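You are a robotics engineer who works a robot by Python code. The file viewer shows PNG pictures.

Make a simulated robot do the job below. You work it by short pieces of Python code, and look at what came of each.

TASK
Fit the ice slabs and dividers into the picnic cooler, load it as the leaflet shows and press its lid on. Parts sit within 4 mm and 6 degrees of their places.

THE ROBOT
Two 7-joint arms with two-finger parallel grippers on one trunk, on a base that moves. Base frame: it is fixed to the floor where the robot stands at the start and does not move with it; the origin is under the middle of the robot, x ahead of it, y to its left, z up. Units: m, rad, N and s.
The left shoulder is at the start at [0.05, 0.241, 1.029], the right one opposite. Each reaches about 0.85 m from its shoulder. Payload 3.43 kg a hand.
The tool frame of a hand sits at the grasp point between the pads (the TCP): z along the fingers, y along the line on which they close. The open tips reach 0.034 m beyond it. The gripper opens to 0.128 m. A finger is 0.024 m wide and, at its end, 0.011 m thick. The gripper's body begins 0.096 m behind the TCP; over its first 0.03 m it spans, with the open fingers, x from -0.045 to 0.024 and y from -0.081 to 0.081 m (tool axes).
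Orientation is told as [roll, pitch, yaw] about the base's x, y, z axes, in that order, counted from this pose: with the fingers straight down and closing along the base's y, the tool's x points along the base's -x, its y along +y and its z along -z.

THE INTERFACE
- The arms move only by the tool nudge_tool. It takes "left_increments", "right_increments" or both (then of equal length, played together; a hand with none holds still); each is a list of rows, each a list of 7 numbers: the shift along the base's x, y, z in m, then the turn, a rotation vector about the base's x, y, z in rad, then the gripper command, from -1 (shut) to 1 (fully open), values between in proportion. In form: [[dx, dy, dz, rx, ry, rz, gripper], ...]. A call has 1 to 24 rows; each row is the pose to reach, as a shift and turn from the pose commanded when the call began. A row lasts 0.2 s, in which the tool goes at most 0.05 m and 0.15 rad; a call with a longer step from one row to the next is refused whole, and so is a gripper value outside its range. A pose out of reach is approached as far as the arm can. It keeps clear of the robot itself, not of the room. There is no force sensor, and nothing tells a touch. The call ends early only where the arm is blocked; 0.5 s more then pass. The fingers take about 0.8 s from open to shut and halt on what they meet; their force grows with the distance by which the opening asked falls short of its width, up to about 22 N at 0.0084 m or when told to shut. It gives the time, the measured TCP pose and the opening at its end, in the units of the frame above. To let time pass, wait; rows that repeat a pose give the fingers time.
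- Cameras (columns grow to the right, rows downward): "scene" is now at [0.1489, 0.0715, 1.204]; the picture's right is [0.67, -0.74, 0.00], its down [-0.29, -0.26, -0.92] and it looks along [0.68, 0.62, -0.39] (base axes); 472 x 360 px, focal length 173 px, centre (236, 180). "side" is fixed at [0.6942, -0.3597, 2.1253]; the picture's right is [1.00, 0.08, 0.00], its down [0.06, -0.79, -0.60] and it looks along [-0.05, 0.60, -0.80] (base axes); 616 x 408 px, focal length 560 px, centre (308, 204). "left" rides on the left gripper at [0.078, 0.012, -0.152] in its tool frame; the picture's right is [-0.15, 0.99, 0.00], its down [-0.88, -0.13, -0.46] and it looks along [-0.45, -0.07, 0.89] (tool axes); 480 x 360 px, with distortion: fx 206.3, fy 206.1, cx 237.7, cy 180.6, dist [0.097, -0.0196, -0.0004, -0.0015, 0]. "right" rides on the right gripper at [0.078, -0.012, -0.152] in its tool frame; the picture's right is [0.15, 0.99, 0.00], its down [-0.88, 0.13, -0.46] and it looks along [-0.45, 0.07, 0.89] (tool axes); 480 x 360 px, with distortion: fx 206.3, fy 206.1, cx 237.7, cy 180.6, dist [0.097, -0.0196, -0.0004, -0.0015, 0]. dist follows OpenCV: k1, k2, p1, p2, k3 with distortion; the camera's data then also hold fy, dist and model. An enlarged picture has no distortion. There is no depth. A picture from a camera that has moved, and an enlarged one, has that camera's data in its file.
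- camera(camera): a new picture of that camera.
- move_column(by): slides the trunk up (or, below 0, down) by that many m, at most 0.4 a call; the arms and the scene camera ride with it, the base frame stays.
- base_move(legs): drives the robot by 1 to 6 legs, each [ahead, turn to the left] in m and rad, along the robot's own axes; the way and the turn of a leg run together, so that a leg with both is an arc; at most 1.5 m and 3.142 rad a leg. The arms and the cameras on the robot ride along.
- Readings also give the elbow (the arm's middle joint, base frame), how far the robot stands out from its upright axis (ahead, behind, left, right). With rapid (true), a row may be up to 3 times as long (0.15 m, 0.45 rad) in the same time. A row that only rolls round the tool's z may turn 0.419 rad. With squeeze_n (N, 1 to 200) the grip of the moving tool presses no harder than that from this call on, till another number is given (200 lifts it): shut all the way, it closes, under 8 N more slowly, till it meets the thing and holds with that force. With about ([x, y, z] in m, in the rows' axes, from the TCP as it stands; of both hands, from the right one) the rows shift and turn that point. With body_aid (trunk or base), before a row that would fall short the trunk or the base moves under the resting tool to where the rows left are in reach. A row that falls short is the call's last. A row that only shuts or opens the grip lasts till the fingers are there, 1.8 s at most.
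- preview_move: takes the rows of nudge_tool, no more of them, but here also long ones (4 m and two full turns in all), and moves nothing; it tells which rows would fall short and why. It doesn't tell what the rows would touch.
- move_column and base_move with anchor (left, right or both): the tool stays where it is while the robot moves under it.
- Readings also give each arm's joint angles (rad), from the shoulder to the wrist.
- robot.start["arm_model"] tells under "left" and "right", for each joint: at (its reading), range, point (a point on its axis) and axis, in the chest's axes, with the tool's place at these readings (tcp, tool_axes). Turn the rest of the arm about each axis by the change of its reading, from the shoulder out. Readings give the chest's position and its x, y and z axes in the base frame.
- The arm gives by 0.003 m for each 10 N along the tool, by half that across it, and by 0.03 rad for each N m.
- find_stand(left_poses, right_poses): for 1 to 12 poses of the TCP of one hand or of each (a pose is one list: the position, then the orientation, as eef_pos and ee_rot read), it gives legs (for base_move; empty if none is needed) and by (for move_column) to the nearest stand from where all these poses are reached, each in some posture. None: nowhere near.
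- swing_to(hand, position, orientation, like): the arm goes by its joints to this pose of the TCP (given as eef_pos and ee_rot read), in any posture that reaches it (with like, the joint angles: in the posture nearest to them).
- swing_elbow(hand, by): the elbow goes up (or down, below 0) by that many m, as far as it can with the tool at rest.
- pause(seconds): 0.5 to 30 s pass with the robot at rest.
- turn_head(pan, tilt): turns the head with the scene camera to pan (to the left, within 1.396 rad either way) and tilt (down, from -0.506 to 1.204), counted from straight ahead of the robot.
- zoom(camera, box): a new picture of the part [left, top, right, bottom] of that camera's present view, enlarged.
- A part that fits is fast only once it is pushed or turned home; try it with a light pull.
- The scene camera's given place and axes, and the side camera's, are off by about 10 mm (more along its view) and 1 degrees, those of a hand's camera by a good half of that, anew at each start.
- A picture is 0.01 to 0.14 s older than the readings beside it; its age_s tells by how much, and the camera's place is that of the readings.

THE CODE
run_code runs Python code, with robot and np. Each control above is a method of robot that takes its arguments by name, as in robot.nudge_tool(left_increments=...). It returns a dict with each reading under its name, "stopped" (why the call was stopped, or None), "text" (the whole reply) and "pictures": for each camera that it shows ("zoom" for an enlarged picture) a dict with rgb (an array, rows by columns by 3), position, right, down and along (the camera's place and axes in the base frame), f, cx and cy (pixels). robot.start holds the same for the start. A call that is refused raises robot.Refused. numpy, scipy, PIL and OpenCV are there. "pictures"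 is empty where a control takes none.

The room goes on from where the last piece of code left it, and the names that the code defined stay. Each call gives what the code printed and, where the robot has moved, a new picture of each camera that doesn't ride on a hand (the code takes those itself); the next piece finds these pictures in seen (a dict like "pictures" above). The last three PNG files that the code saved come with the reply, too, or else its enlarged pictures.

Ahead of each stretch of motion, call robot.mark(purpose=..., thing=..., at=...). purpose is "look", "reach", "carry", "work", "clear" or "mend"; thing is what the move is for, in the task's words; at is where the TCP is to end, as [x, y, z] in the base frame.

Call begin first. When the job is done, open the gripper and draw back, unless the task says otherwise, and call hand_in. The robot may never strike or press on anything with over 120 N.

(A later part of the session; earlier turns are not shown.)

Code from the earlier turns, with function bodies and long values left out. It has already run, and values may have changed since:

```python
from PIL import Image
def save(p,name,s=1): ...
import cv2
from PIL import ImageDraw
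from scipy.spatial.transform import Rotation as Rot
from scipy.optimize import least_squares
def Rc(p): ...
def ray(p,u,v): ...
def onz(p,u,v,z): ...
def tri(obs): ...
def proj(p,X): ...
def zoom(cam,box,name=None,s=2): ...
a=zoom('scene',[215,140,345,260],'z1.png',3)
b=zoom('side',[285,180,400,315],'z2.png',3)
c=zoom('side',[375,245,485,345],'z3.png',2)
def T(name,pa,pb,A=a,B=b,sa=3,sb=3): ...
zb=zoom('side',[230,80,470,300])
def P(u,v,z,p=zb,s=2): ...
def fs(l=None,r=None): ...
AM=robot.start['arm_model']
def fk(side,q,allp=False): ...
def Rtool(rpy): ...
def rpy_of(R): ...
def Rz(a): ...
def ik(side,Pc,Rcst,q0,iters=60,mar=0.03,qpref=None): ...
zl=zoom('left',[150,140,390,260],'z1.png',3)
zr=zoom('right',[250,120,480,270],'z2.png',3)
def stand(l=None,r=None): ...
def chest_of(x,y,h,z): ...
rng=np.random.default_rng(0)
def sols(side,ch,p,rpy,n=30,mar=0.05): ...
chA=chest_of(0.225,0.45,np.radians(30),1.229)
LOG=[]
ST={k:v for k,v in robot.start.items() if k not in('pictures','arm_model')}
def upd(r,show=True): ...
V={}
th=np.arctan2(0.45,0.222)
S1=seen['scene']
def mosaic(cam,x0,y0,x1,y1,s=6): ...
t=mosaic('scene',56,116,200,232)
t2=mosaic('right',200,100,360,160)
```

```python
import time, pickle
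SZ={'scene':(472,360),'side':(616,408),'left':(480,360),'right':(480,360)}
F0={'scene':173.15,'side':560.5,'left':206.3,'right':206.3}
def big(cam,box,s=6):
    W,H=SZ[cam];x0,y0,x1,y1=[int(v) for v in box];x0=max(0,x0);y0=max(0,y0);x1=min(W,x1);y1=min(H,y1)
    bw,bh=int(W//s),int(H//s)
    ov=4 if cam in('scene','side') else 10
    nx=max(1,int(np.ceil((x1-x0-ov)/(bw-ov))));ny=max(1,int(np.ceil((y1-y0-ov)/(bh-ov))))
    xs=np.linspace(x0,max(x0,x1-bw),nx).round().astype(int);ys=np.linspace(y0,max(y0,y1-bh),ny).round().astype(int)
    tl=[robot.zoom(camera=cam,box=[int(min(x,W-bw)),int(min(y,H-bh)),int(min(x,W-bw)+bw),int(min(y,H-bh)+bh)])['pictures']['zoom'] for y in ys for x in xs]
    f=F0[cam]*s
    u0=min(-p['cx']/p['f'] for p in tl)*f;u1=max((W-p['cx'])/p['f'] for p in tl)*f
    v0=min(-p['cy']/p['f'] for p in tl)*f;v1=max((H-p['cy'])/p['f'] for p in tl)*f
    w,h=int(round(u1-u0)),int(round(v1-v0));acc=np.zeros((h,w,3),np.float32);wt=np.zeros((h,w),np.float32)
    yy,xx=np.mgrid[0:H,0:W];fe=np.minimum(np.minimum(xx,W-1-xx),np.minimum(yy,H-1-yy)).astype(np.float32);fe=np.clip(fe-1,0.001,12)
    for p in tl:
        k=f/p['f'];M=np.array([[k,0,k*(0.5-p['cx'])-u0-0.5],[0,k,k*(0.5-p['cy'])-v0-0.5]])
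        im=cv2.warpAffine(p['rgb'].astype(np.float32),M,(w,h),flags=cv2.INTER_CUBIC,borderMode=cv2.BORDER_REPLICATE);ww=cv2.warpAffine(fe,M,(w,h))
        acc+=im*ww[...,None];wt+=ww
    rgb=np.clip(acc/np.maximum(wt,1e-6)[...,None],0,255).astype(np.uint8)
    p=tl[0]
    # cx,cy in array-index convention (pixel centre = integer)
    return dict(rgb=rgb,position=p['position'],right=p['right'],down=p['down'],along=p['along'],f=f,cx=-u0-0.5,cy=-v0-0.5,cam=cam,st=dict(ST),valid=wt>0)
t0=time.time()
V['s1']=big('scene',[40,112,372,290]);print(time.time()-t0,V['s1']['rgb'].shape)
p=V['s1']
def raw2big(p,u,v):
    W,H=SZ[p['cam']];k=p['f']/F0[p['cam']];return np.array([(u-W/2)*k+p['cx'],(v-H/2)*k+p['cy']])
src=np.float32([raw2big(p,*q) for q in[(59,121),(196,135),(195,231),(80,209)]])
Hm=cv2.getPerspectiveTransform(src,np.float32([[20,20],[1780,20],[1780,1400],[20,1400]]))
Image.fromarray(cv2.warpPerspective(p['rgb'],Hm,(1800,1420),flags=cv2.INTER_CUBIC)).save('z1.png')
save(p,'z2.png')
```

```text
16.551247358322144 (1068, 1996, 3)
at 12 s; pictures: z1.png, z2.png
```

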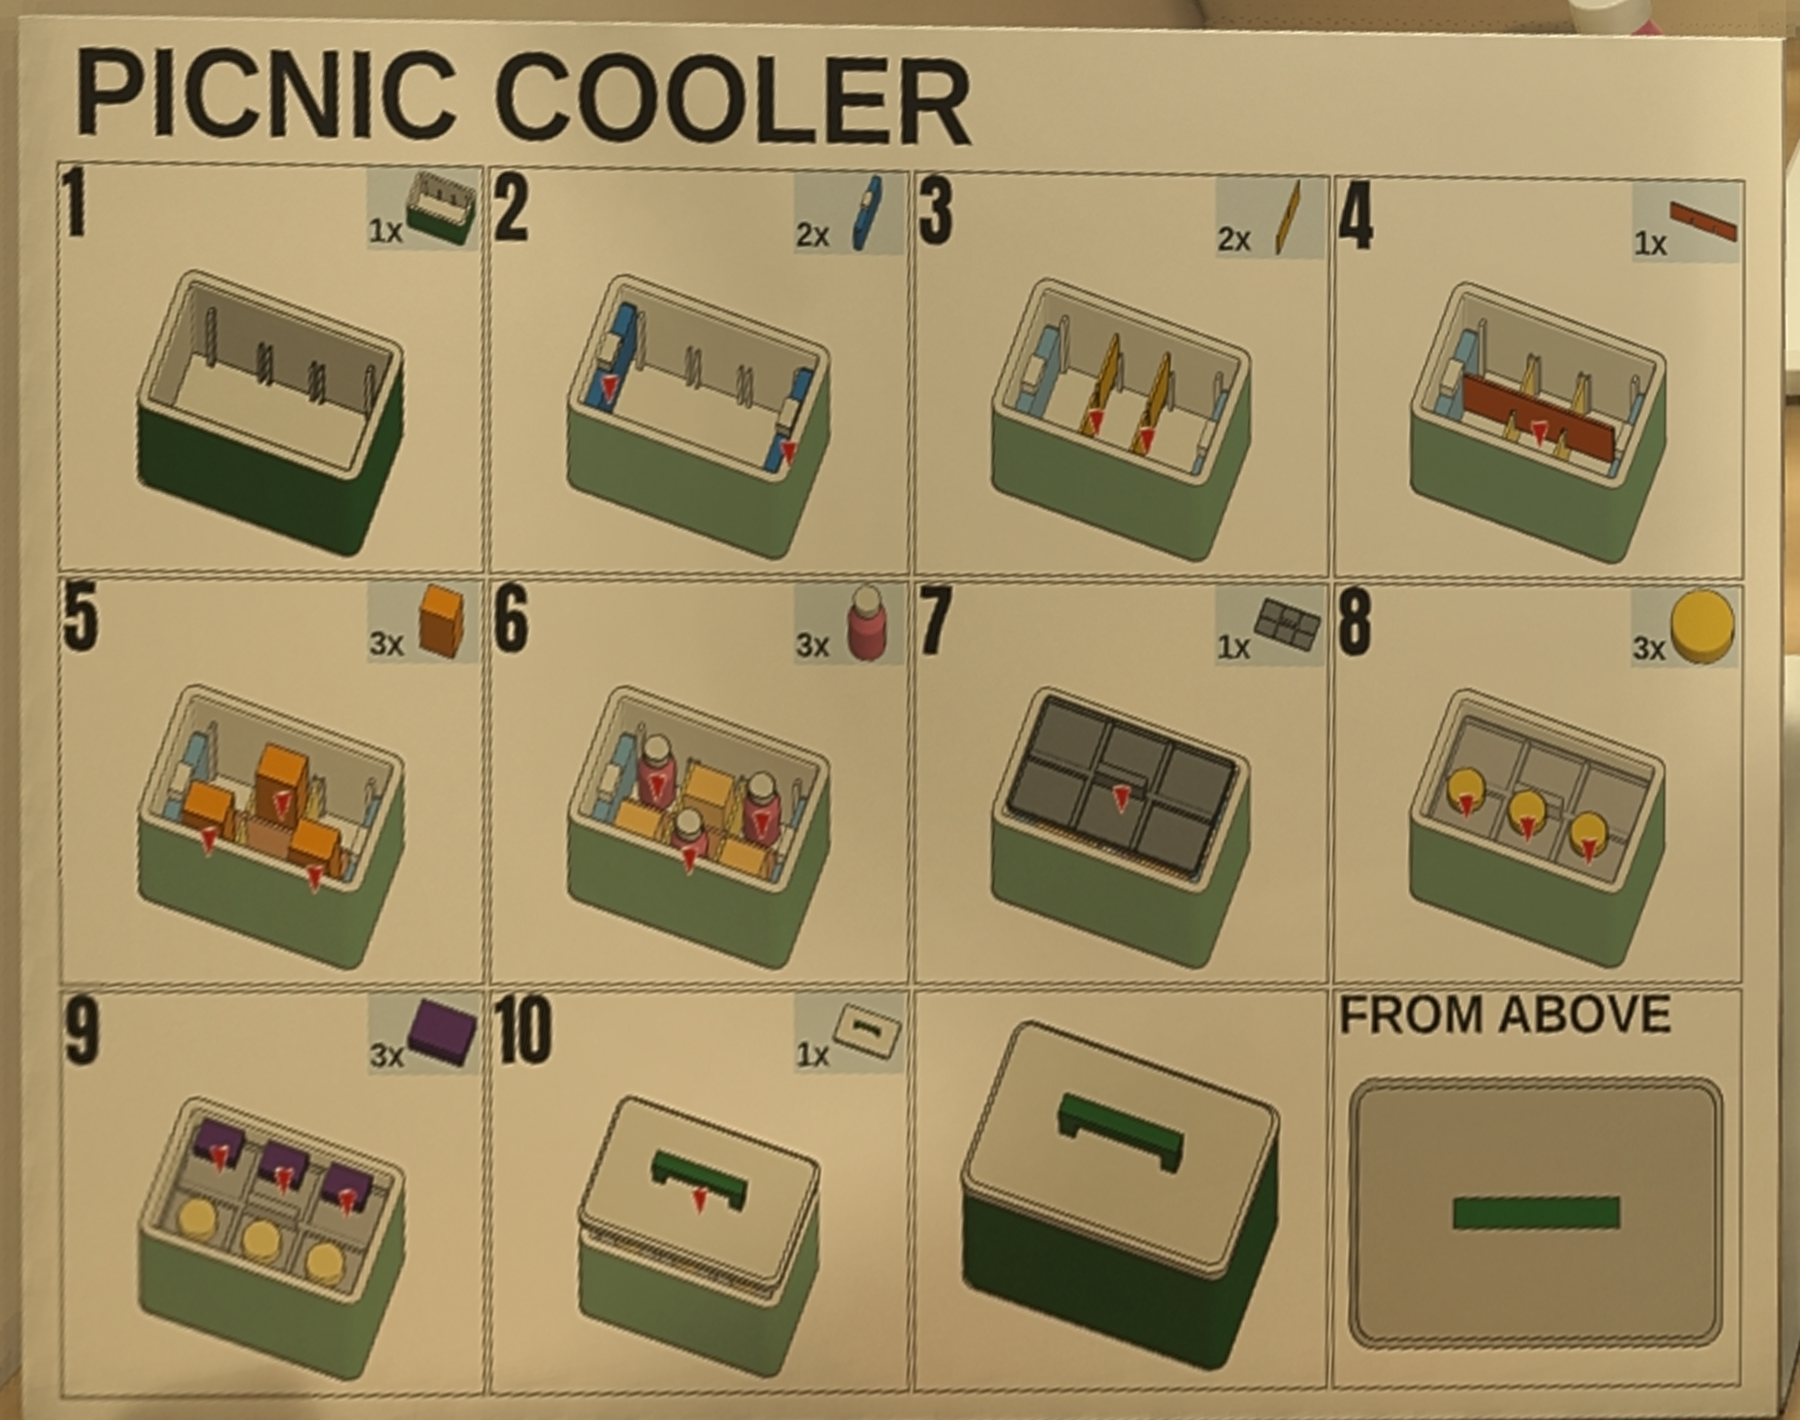

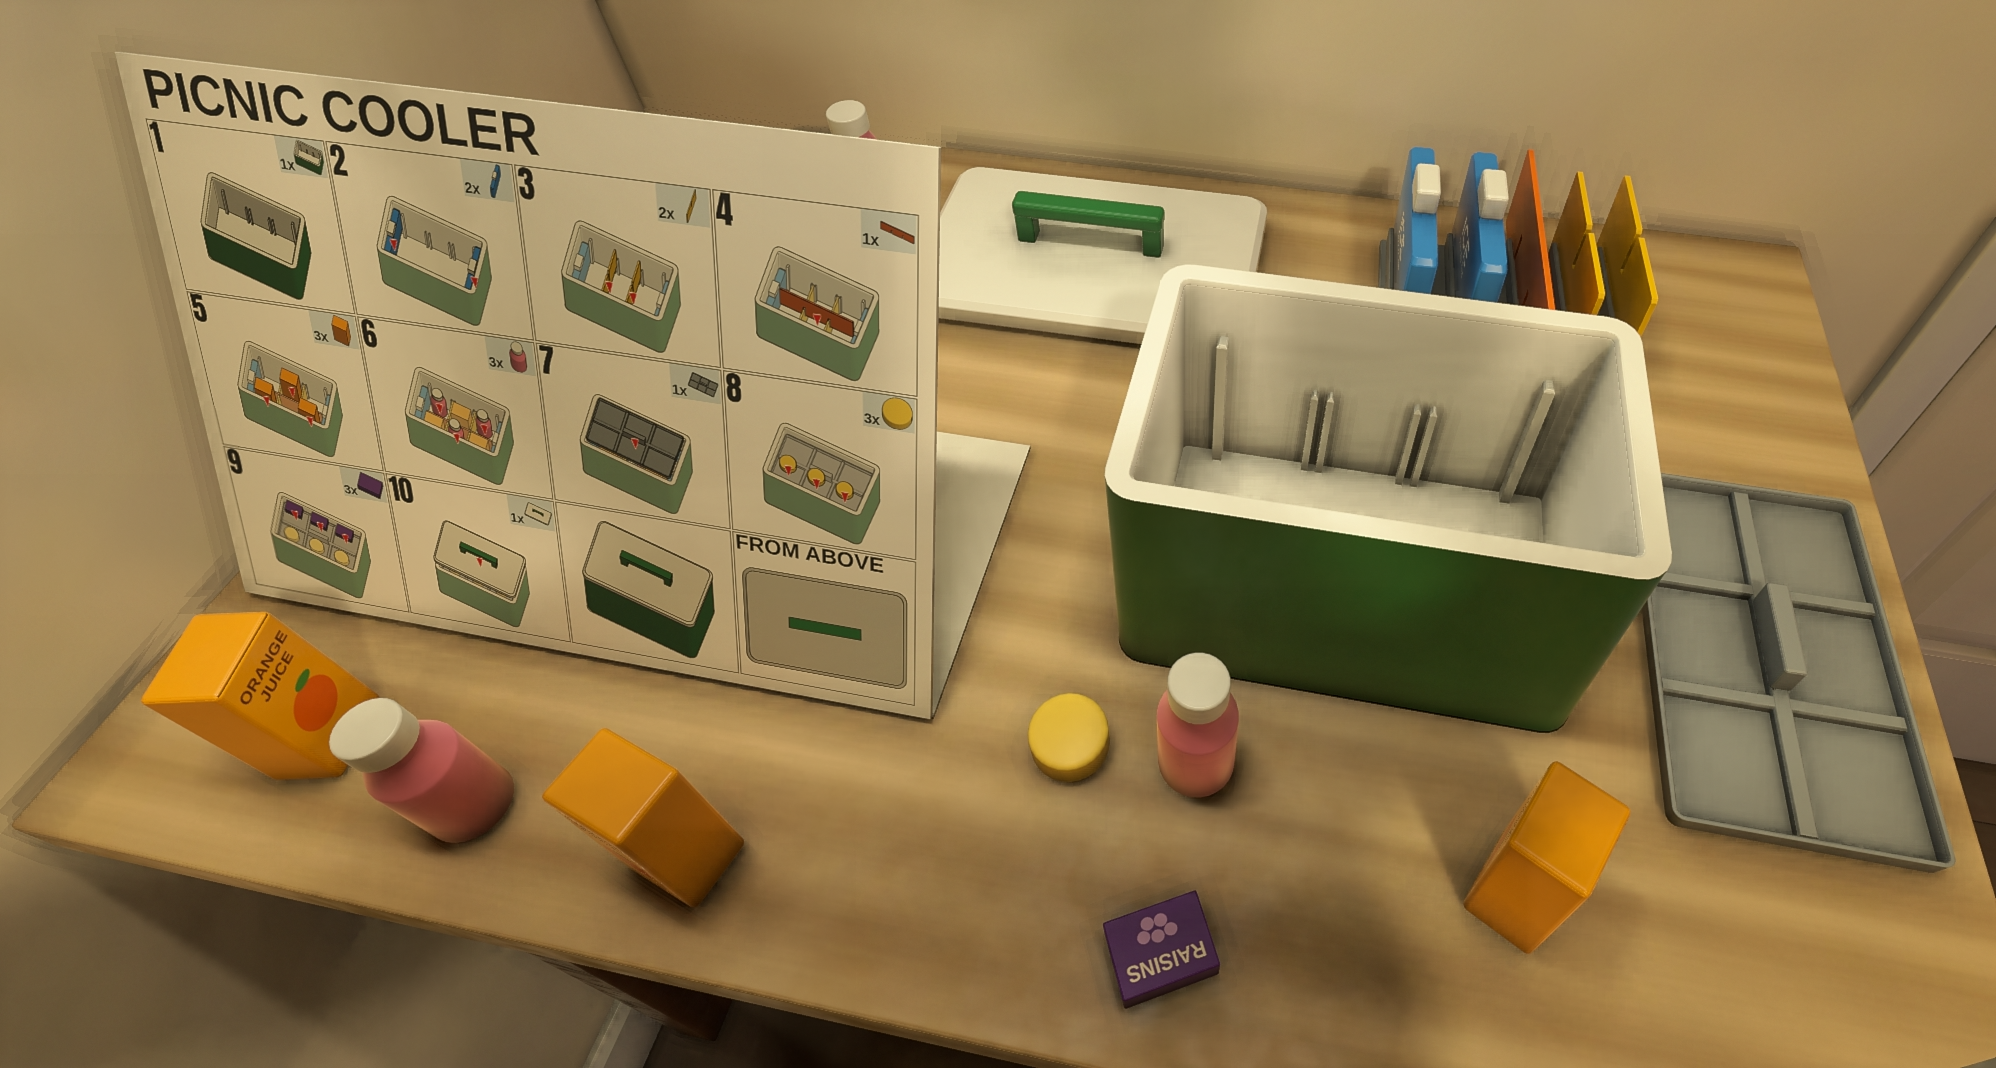

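```python
V['d1']=big('side',[236,84,478,384]);V['r1']=big('right',[90,60,400,262]);V['l1']=big('left',[60,100,340,250])
for k in('d1','r1','l1'): save(V[k],k+'.png');print(k,V[k]['rgb'].shape)
```

```text
d1 (1800, 1456, 3)
r1 (1193, 1810, 3)
l1 (893, 1634, 3)
at 12 s; pictures: d1.png, r1.png, l1.png
```

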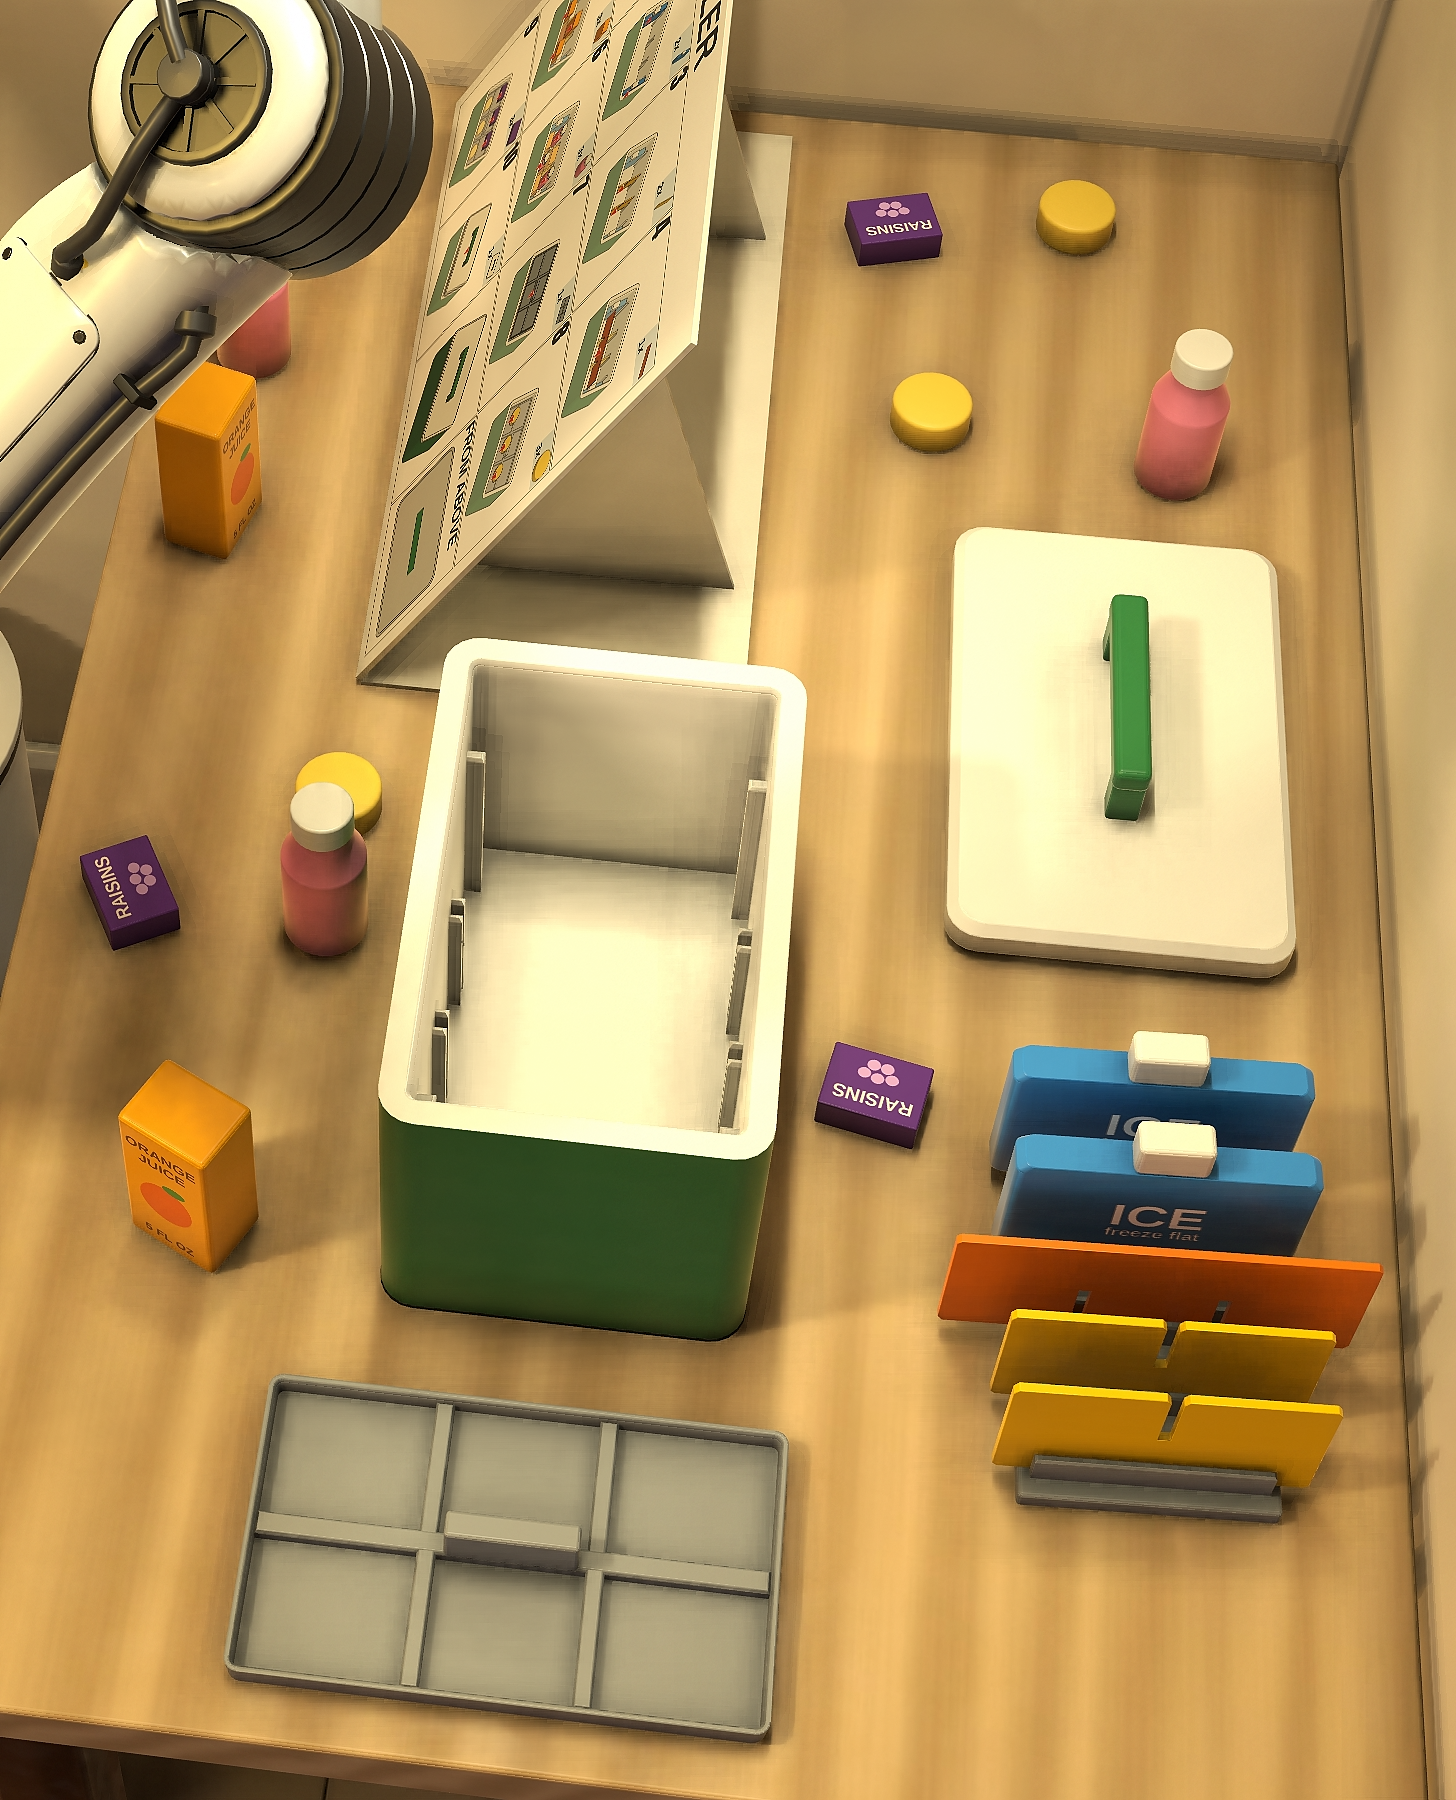

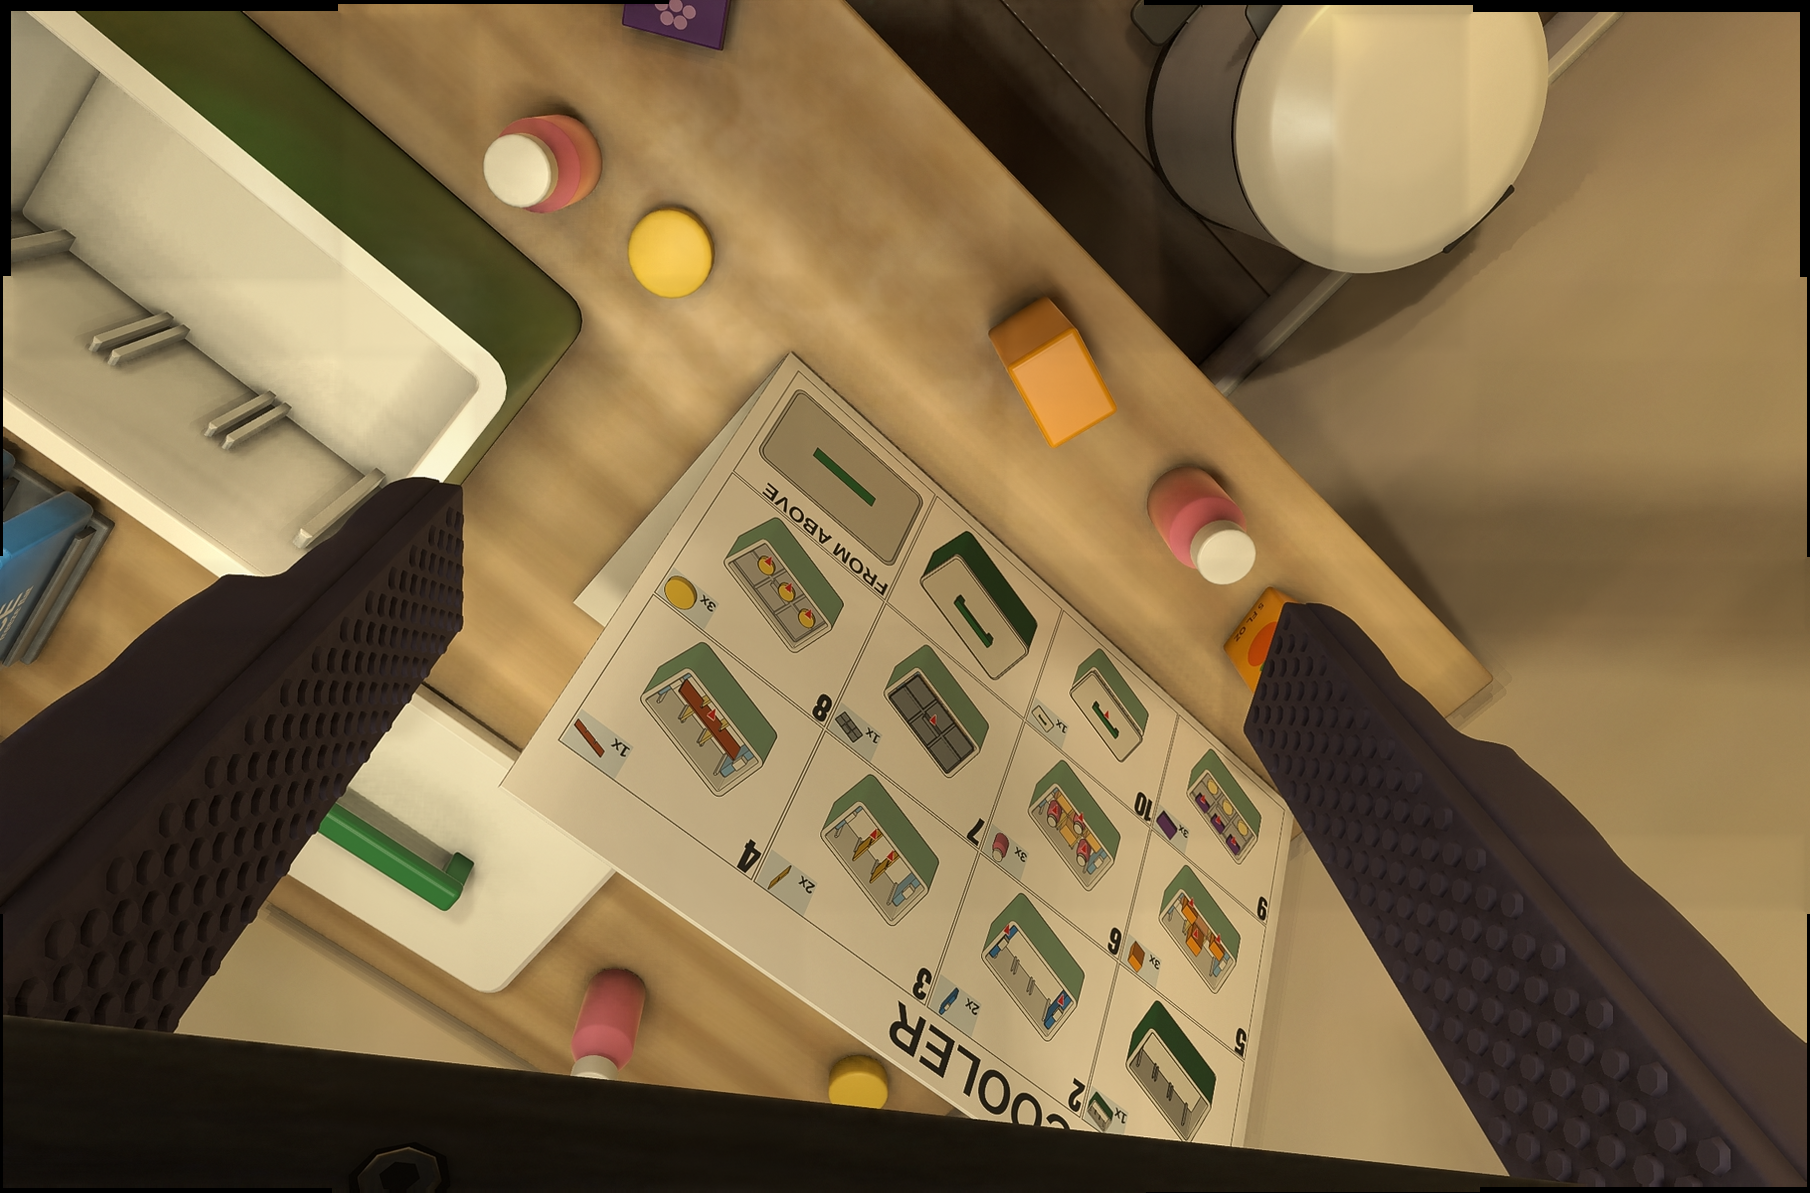

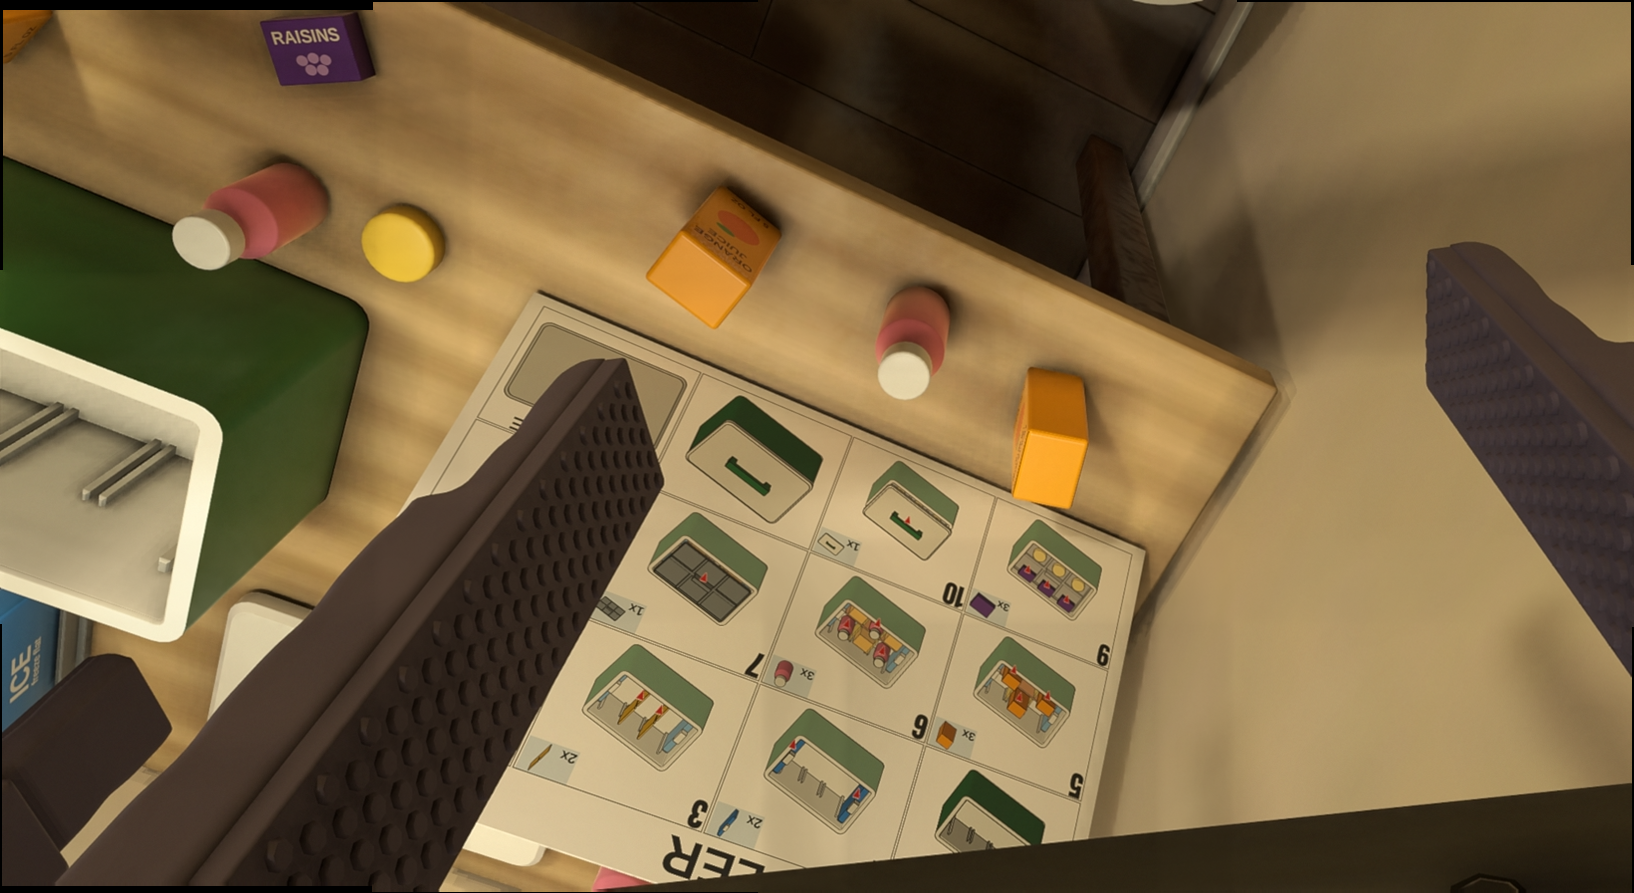

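```python
for k,cam in dict(s0_a='scene',d_b='side',d_c='side',l0='left',r0='right',d_w='side').items():
    V[k]=dict(V[k]);V[k]['cam']=cam;V[k]['cx']-=0.5;V[k]['cy']-=0.5
def d3(u,v): return ((u+.5)/3-.5,(v+.5)/3-.5)
TP={
'lf_br':dict(s1=(932,717),d1=(359,678),r1=(791,352),l1=(540,292)),
'lf_tr':dict(s1=(940,148),d1=(695,346),r1=(500,787)),
'lf_base':dict(s1=(1030,446),r1=(574,604)),
'lf_bl':dict(s1=(245,592),l1=(1146,548)),
'B1':dict(s1=(1199,681),d1=(321,809),r1=(517,170),l1=(205,240),s0_a=d3(210,410),l0=d3(1114,627),r0=d3(1214,835)),
'C1':dict(s1=(1069,731),d1=(339,787),r1=(670,254),l1=(399,245),s0_a=d3(113,514),r0=d3(1217,718)),
'B2':dict(s1=(367,732),r1=(1223,555),l1=(903,373)),
'B3':dict(s1=(846,111),d1=(1202,350),s0_a=d3(302,102)),
'tfl':dict(s1=(12,824),r1=(1493,680),l1=(1277,390)),
'R1a':dict(s1=(1198,891),d1=(180,909),r1=(622,28),l1=(277,85),r0=d3(1128,556)),
'R1b':dict(s1=(1103,923),d1=(148,836),r1=(724,49),l1=(360,80),r0=d3(1256,521)),
'J2a':dict(s1=(604,729),r1=(1053,446),l1=(715,327),d1=(256,379)),
'J2b':dict(s1=(679,770),r1=(1009,369),l1=(647,277),d1=(219,437)),
'J2c':dict(s1=(622,841),r1=(1073,327),l1=(682,233),d1=(157,418)),
'J2d':dict(s1=(543,796),r1=(1115,409),l1=(751,286),d1=(210,364)),
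'rib':dict(s1=(1223,339),d1=(757,784),r1=(302,541),l1=(166,565),s0_a=d3(461,239)),
'J1a':dict(s1=(1557,761),d1=(250,1108),s0_a=d3(490,551),l0=d3(731,643)),
'J1b':dict(s1=(1630,811),d1=(203,1168),s0_a=d3(532,598),l0=d3(654,620)),
'J1c':dict(s1=(1587,895),d1=(119,1117),s0_a=d3(411,625),l0=d3(697,532)),
'J1d':dict(s1=(1512,847),d1=(168,1059),s0_a=d3(377,573),l0=d3(773,555)),
'Y2n':dict(s1=(1654,300),d1=(1016,1386),s0_a=d3(1057,379)),
'Y2f':dict(s1=(1628,177),d1=(1340,1409),s0_a=d3(1139,306)),
'I1':dict(s1=(1428,180),d1=(1170,1045),s0_a=d3(828,217)),
'I2':dict(s1=(1494,185),d1=(1176,1136),s0_a=d3(906,238)),
'trayh':dict(s1=(1793,674),d1=(447,1523),s0_a=d3(972,748),l0=d3(430,752),r0=d3(265,797)),
'tnr':dict(l0=d3(160,304),r0=d3(204,168)),
'lidh':dict(s1=(1023,198),d1=(1131,600),r1=(455,905)),
}
CAMS=['scene','side','left','right']
def corr(p,dc,dv=None):
    R=Rc(p);pos=np.array(p['position'],float)
    pos=pos+R@dc[:3];R=R@Rot.from_rotvec(dc[3:]).as_matrix()
    if dv is not None: pos=pos+dv[:3];R=Rot.from_rotvec(dv[3:]).as_matrix()@R
    return pos,R
def pj(p,pos,R,X):
    c=(np.atleast_2d(X)-pos)@R;return np.stack([p['f']*c[:,0]/c[:,2]+p['cx'],p['f']*c[:,1]/c[:,2]+p['cy']],1)
names=list(TP);vs=sorted({v for t in TP.values() for v in t})
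X0=np.array([tri([(V[v],*uv) for v,uv in TP[n].items()])[0] for n in names])
def res(x):
    dc=x[:24].reshape(4,6);dv=x[24:24+6*len(vs)].reshape(-1,6);X=x[24+6*len(vs):].reshape(-1,3);out=[]
    cp={v:corr(V[v],dc[CAMS.index(V[v]['cam'])],dv[i]) for i,v in enumerate(vs)}
    for n,Xi in zip(names,X):
        for v,uv in TP[n].items(): out+=list((pj(V[v],*cp[v],Xi)[0]-uv)/(1.5 if v in('s1','d1','r1','l1') else 0.8))
    out+=list((dc/np.array([[.01]*3+[.0175]*3]*2+[[.006]*3+[.01]*3]*2)).ravel())+list((dv/np.array([.0008]*3+[.0015]*3)).ravel())
    return np.array(out)
s=least_squares(res,np.r_[np.zeros(24+6*len(vs)),X0.ravel()],loss='soft_l1',x_scale=0.01)
dc=s.x[:24].reshape(4,6);print(dc);X=s.x[24+6*len(vs):].reshape(-1,3);r_=res(s.x);i=0
cov=np.linalg.inv(s.jac.T@s.jac);sd=np.sqrt(np.diag(cov))
for j,(n,Xi) in enumerate(zip(names,X)):
    m=len(TP[n]);print(n,Xi,sd[24+6*len(vs)+3*j:][:3].round(4),np.abs(r_[i:i+2*m]).max().round(1));i+=2*m
XT=dict(zip(names,X));DC0=dc.copy()
```

```text
[[-0.0079  0.0114  0.0168 -0.0098  0.0018  0.0012]
 [ 0.0023 -0.0026 -0.001   0.0028 -0.0042 -0.0084]
 [-0.0019 -0.0005 -0.0071 -0.0108 -0.0012 -0.0043]
 [-0.0001  0.001  -0.0007  0.0083  0.0046  0.003 ]]
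lf_br [0.5705 0.6659 0.8082] [0.0026 0.0027 0.0042] 1.7
lf_tr [0.7215 0.6605 1.0666] [0.0026 0.0028 0.0039] 0.4
lf_base [0.7629 0.6587 0.805 ] [0.0042 0.0031 0.0063] 0.3
lf_bl [0.5849 1.0837 0.8094] [0.0036 0.0036 0.0052] 0.3
B1 [0.5699 0.5212 0.8969] [0.0022 0.0026 0.0037] 1.3
C1 [0.5686 0.5885 0.8218] [0.0024 0.0027 0.0038] 1.0
B2 [0.4924 0.8823 0.8978] [0.0027 0.0026 0.0043] 2.0
B3 [0.9789 0.8413 0.8992] [0.0035 0.0037 0.0048] 0.3
tfl [0.4496 1.1106 0.8023] [0.0032 0.0035 0.0052] 0.4
R1a [0.5021 0.5121 0.8219] [0.0022 0.0026 0.0038] 2.7
R1b [0.4813 0.5528 0.8213] [0.0023 0.0026 0.0038] 3.2
J2a [0.5084 0.7798 0.8975] [0.0025 0.0025 0.0041] 0.6
J2b [0.4955 0.7388 0.8984] [0.0025 0.0025 0.004 ] 1.5
J2c [0.4638 0.7484 0.8988] [0.0024 0.0025 0.0041] 2.1
J2d [0.4778 0.7906 0.8955] [0.0026 0.0026 0.0042] 8.2
rib [0.764  0.5352 0.9212] [0.0026 0.0029 0.004 ] 1.4
J1a [0.5565 0.3636 0.8967] [0.0021 0.0026 0.0037] 1.0
J1b [0.5402 0.3341 0.8959] [0.0021 0.0026 0.0037] 0.9
J1c [0.5019 0.3557 0.8949] [0.0021 0.0025 0.0036] 1.8
J1d [0.5176 0.3846 0.8958] [0.0021 0.0026 0.0037] 1.6
Y2n [0.8794 0.2711 0.8823] [0.0026 0.0032 0.0041] 0.8
Y2f [1.009  0.2722 0.8821] [0.0029 0.0035 0.0043] 0.9
I1 [0.942  0.4191 0.9136] [0.0027 0.0033 0.0042] 1.1
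I2 [0.9429 0.3755 0.9125] [0.0027 0.0033 0.0042] 0.5
trayh [0.6535 0.2149 0.8304] [0.0023 0.0029 0.0037] 1.4
tnr [0.4111 0.1364 0.8008] [0.0023 0.0026 0.0047] 0.2
lidh [0.9454 0.708  0.8604] [0.0032 0.0037 0.0047] 4.3
at 12 s; pictures: none, as the robot has not moved
```

```python
from scipy.spatial.transform import Slerp
CMD={}
def meas(side): return np.array(ST[side+'_eef_pos'],float),Rtool(ST[side+'_ee_rot'])
def fkw(side):
    P_,Rt=fk(side,ST[side+'_joint angles']);A=np.array(ST['chest axes'],float).T;U,_,Vt=np.linalg.svd(A);A=U@Vt
    return np.array(ST['chest position'])+A@P_,A@Rt
GR={'left':1.0,'right':1.0}
def g_of(w): return float(np.clip(2*w/0.128-1,-1,1))
def resync(side):
    p,R=meas(side);p2,R2=fkw(side);CMD[side]=[(p+p2)/2,R]
CMD['right']=[np.array([0.5099,0.6618,1.321]),Rtool([0,0,0.553])]
CMD['left']=[np.array([0.2949,0.8739,1.3656]),Rtool([0,0,0.554])]
def W(p,rpy=None,w=None,v=0.2,r=0.04,R=None):
    return dict(p=np.array(p,float),R=R if R is not None else (None if rpy is None else Rtool(rpy)),w=w,v=v,r=r)
def plan(side,wps,wmax=0.68,acc=0.5):
    """smooth rows through waypoints; v in m/s is the speed on the way to that waypoint"""
    p0,R_=CMD[side];Ps=[p0];Rs=[R_];Gs=[GR[side]]
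    for w in wps:
        Ps.append(w['p']);Rs.append(Rs[-1] if w['R'] is None else w['R']);Gs.append(Gs[-1] if w['w'] is None else (-1. if w['w']<=0 else g_of(w['w'])))
    n=len(wps);sl=Slerp(np.arange(n+1),Rot.from_matrix(np.array(Rs)));Ps=np.array(Ps)
    Ls=np.linalg.norm(np.diff(Ps,axis=0),axis=1)
    u=np.linspace(0,n,400*n+1);pp=np.stack([np.interp(u,np.arange(n+1),Ps[:,k]) for k in range(3)],1)
    for i in range(1,n):
        r=min(wps[i-1]['r'],0.5*Ls[i-1],0.5*Ls[i])
        if r<1e-4: continue
        ua,ub=i-r/Ls[i-1],i+r/Ls[i];A=Ps[i]+(Ps[i-1]-Ps[i])*r/Ls[i-1];B=Ps[i]+(Ps[i+1]-Ps[i])*r/Ls[i]
        m=(u>=ua)&(u<=ub);t=np.where(u[m]<i,0.5*(u[m]-ua)/(i-ua),0.5+0.5*(u[m]-i)/(ub-i))[:,None]
        pp[m]=(1-t)**2*A+2*t*(1-t)*Ps[i]+t*t*B
    rr=sl(u);ds=np.linalg.norm(np.diff(pp,axis=0),axis=1);da=(rr[1:]*rr[:-1].inv()).magnitude()
    de=np.maximum(np.maximum(ds,da*0.24/wmax),1e-7);seg=np.minimum(u[:-1].astype(int),n-1)
    vl=np.minimum(np.array([w['v'] for w in wps])[seg]*de/np.maximum(ds,1e-9),0.24)
    vv=np.r_[0,np.minimum(vl[:-1],vl[1:]),0]
    for i in range(1,len(vv)): vv[i]=min(vv[i],np.sqrt(vv[i-1]**2+2*acc*de[i-1]))
    for i in range(len(vv)-2,-1,-1): vv[i]=min(vv[i],np.sqrt(vv[i+1]**2+2*acc*de[i]))
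    tt=np.r_[0,np.cumsum(2*de/np.maximum(vv[1:]+vv[:-1],1e-6))]
    N=max(1,int(np.ceil(tt[-1]/0.2)));us=np.interp(np.arange(1,N+1)*tt[-1]/N,tt,u);us[-1]=n
    return [(np.array([np.interp(x,u,pp[:,k]) for k in range(3)]),sl(x).as_matrix(),float(np.interp(x,np.arange(n+1),Gs))) for x in us]
def rows_of(side,pl):
    p0,R_=CMD[side];return [[float(v) for v in np.r_[p-p0,Rot.from_matrix(R@R_.T).as_rotvec(),g]] for p,R,g in pl]
def prev(side,wps,**k):
    pl=plan(side,wps,**k);idx=np.unique(np.linspace(0,len(pl)-1,min(24,len(pl))).round().astype(int))
    print(len(pl),'rows:',robot.preview_move(**{side+'_increments':rows_of(side,[pl[i] for i in idx])})['text'])
def report(side):
    p,R=meas(side);c,Rc_=CMD[side]
    print(side,'t',ST['clock'],'cmd',c,rpy_of(Rc_).round(3),'| err mm',((p-c)*1e3).round(1),'fk',((fkw(side)[0]-c)*1e3).round(1),'mrad',(Rot.from_matrix(R@Rc_.T).as_rotvec()*1e3).round(1),'| w',ST[side+'_width'],'\n   q',ST[side+'_joint angles'],'elbow',ST[side+'_elbow'],'chest',ST['chest position'])
def run(side,pl,**kw):
    nch=int(np.ceil(len(pl)/24));sz=int(np.ceil(len(pl)/nch))
    for i in range(0,len(pl),sz):
        ch=pl[i:i+sz];r=upd(robot.nudge_tool(**{side+'_increments':rows_of(side,ch)},**kw),False)
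        CMD[side]=[ch[-1][0].copy(),ch[-1][1].copy()];GR[side]=ch[-1][2]
        extra=[l for l in r['text'].split('\n') if l.split(':')[0] not in robot.start]
        if r['stopped'] or extra: print('!!',r['stopped'],extra)
        if r['stopped'] or any('short' in e for e in extra):
            report(side);resync(side);return False
    report(side);return True
def go(side,wps,squeeze_n=None,**k):
    return run(side,plan(side,wps,**k),**({} if squeeze_n is None else dict(squeeze_n=squeeze_n)))
def grip(side,w,squeeze_n=None,n=1):
    p,R=CMD[side];return run(side,[(p,R,-1. if w<=0 else g_of(w))]*n,**({} if squeeze_n is None else dict(squeeze_n=squeeze_n)))
wp1=[W([0.70,0.50,1.12],[0,0,-0.3],v=0.22)]
prev('right',wp1+[W([0.94,0.415,1.03],[0,0,-1.57]),W([0.94,0.415,0.935])])
prev('right',wp1+[W([0.94,0.415,1.03],[0,0,-1.57]),W([0.94,0.415,0.935]),W([0.94,0.415,1.11]),W([0.70,0.35,1.11]),W([0.70,0.35,0.94])])
```

```text
22 rows: every row is in reach
35 rows: every row is in reach
at 12 s; pictures: scene, side
```

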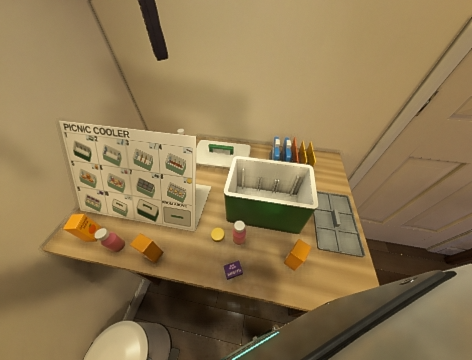

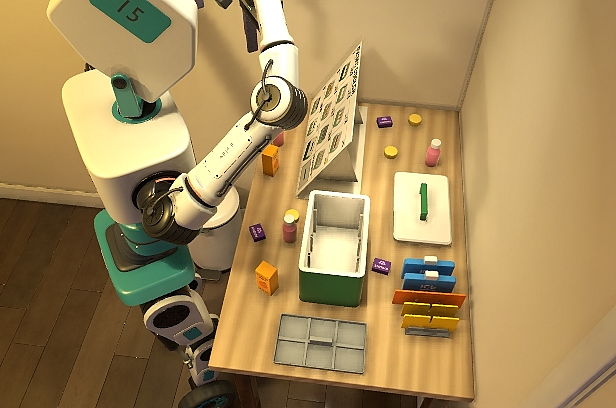

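```python
robot.mark(purpose='reach',thing='ice slab',at=[0.942,0.423,0.935])
go('right',[W([0.77,0.465,1.09],[0,0,-0.15],v=0.22)])
r=robot.camera(camera='right');save(r['pictures']['right'],'l.png',2)
```

```text
!! None ["right joints allow a turn about the tool's z of: [4.887, -1.222]"]
right t 15.2 cmd [0.77  0.465 1.09 ] [ 0.    0.   -0.15] | err mm [ 1.   1.4 -1.5] fk [ 1.5 -1.  -1.8] mrad [ 2.  -0.3 -4. ] | w 0.128 
   q [2.012, 0.843, -1.89, 1.607, -1.281, 1.578, -1.716] elbow [0.6634, 0.1826, 1.3151] chest [0.2089, 0.4417, 1.2275]
at 15 s; pictures: scene, side, l.png
```

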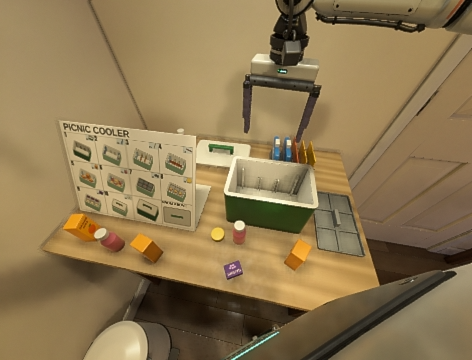

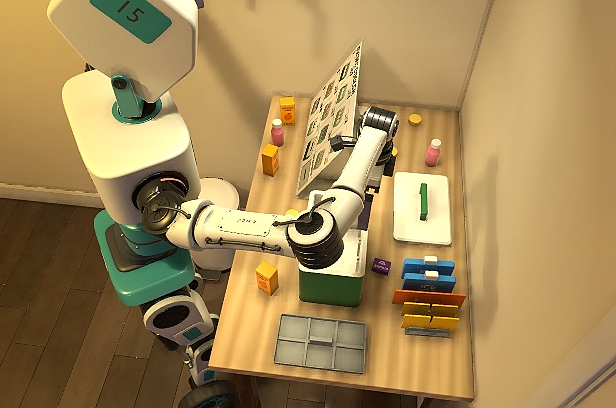

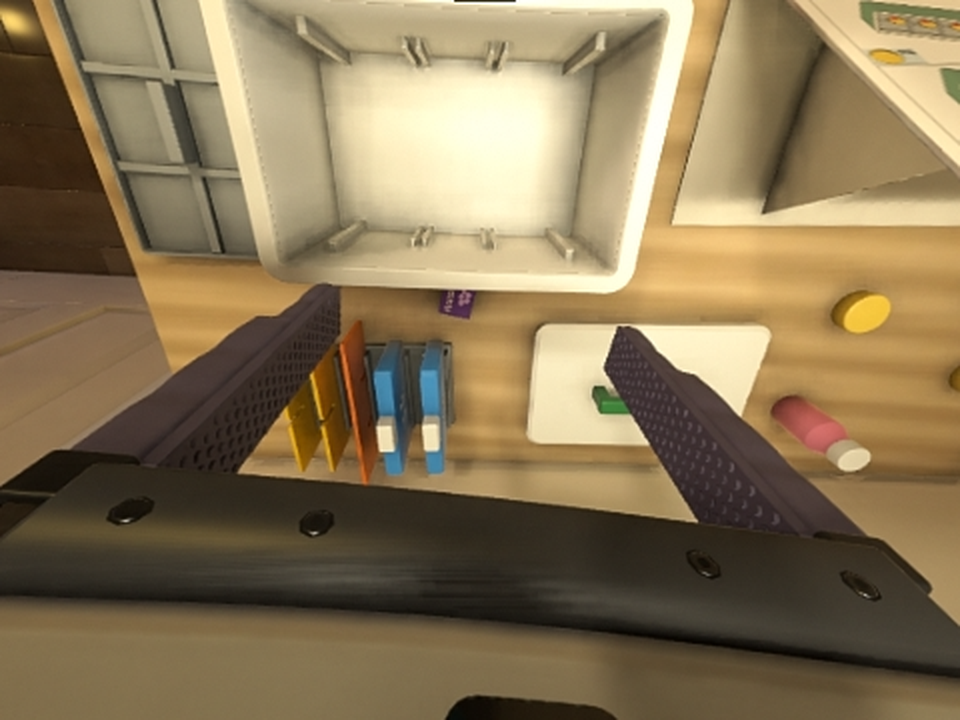

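```python
V['r2']=big('right',[20,0,460,250]);save(V['r2'],'r2.png');print(V['r2']['rgb'].shape)
V['s2']=big('scene',[215,50,345,240]);save(V['s2'],'s2.png');print(V['s2']['rgb'].shape)
def crop(v,box,name,s=2,grid=50,enh=False):
    p=V[v] if isinstance(v,str) else v
    x0,y0,x1,y1=[int(t) for t in box];im=Image.fromarray(p['rgb']).crop((x0,y0,x1,y1)).resize((int((x1-x0)*s),int((y1-y0)*s)),Image.BICUBIC)
    if enh:
        from PIL import ImageOps
        im=ImageOps.autocontrast(im,cutoff=0.5,preserve_tone=True)
    d=ImageDraw.Draw(im)
    if grid:
        for x in range((x0//grid+1)*grid,x1,grid): d.line([((x-x0+.5)*s,0),((x-x0+.5)*s,8)],fill='red');d.text(((x-x0)*s+3,8),str(x),fill='red')
        for y in range((y0//grid+1)*grid,y1,grid): d.line([(0,(y-y0+.5)*s),(8,(y-y0+.5)*s)],fill='red');d.text((10,(y-y0)*s-4),str(y),fill='red')
    if name: im.save(name)
    return im
crop('r2',[450,0,1950,900],'z1.png',1.3)
```

```text
(1439, 2498, 3)
(1140, 784, 3)
at 15 s; pictures: s2.png, z1.png
```

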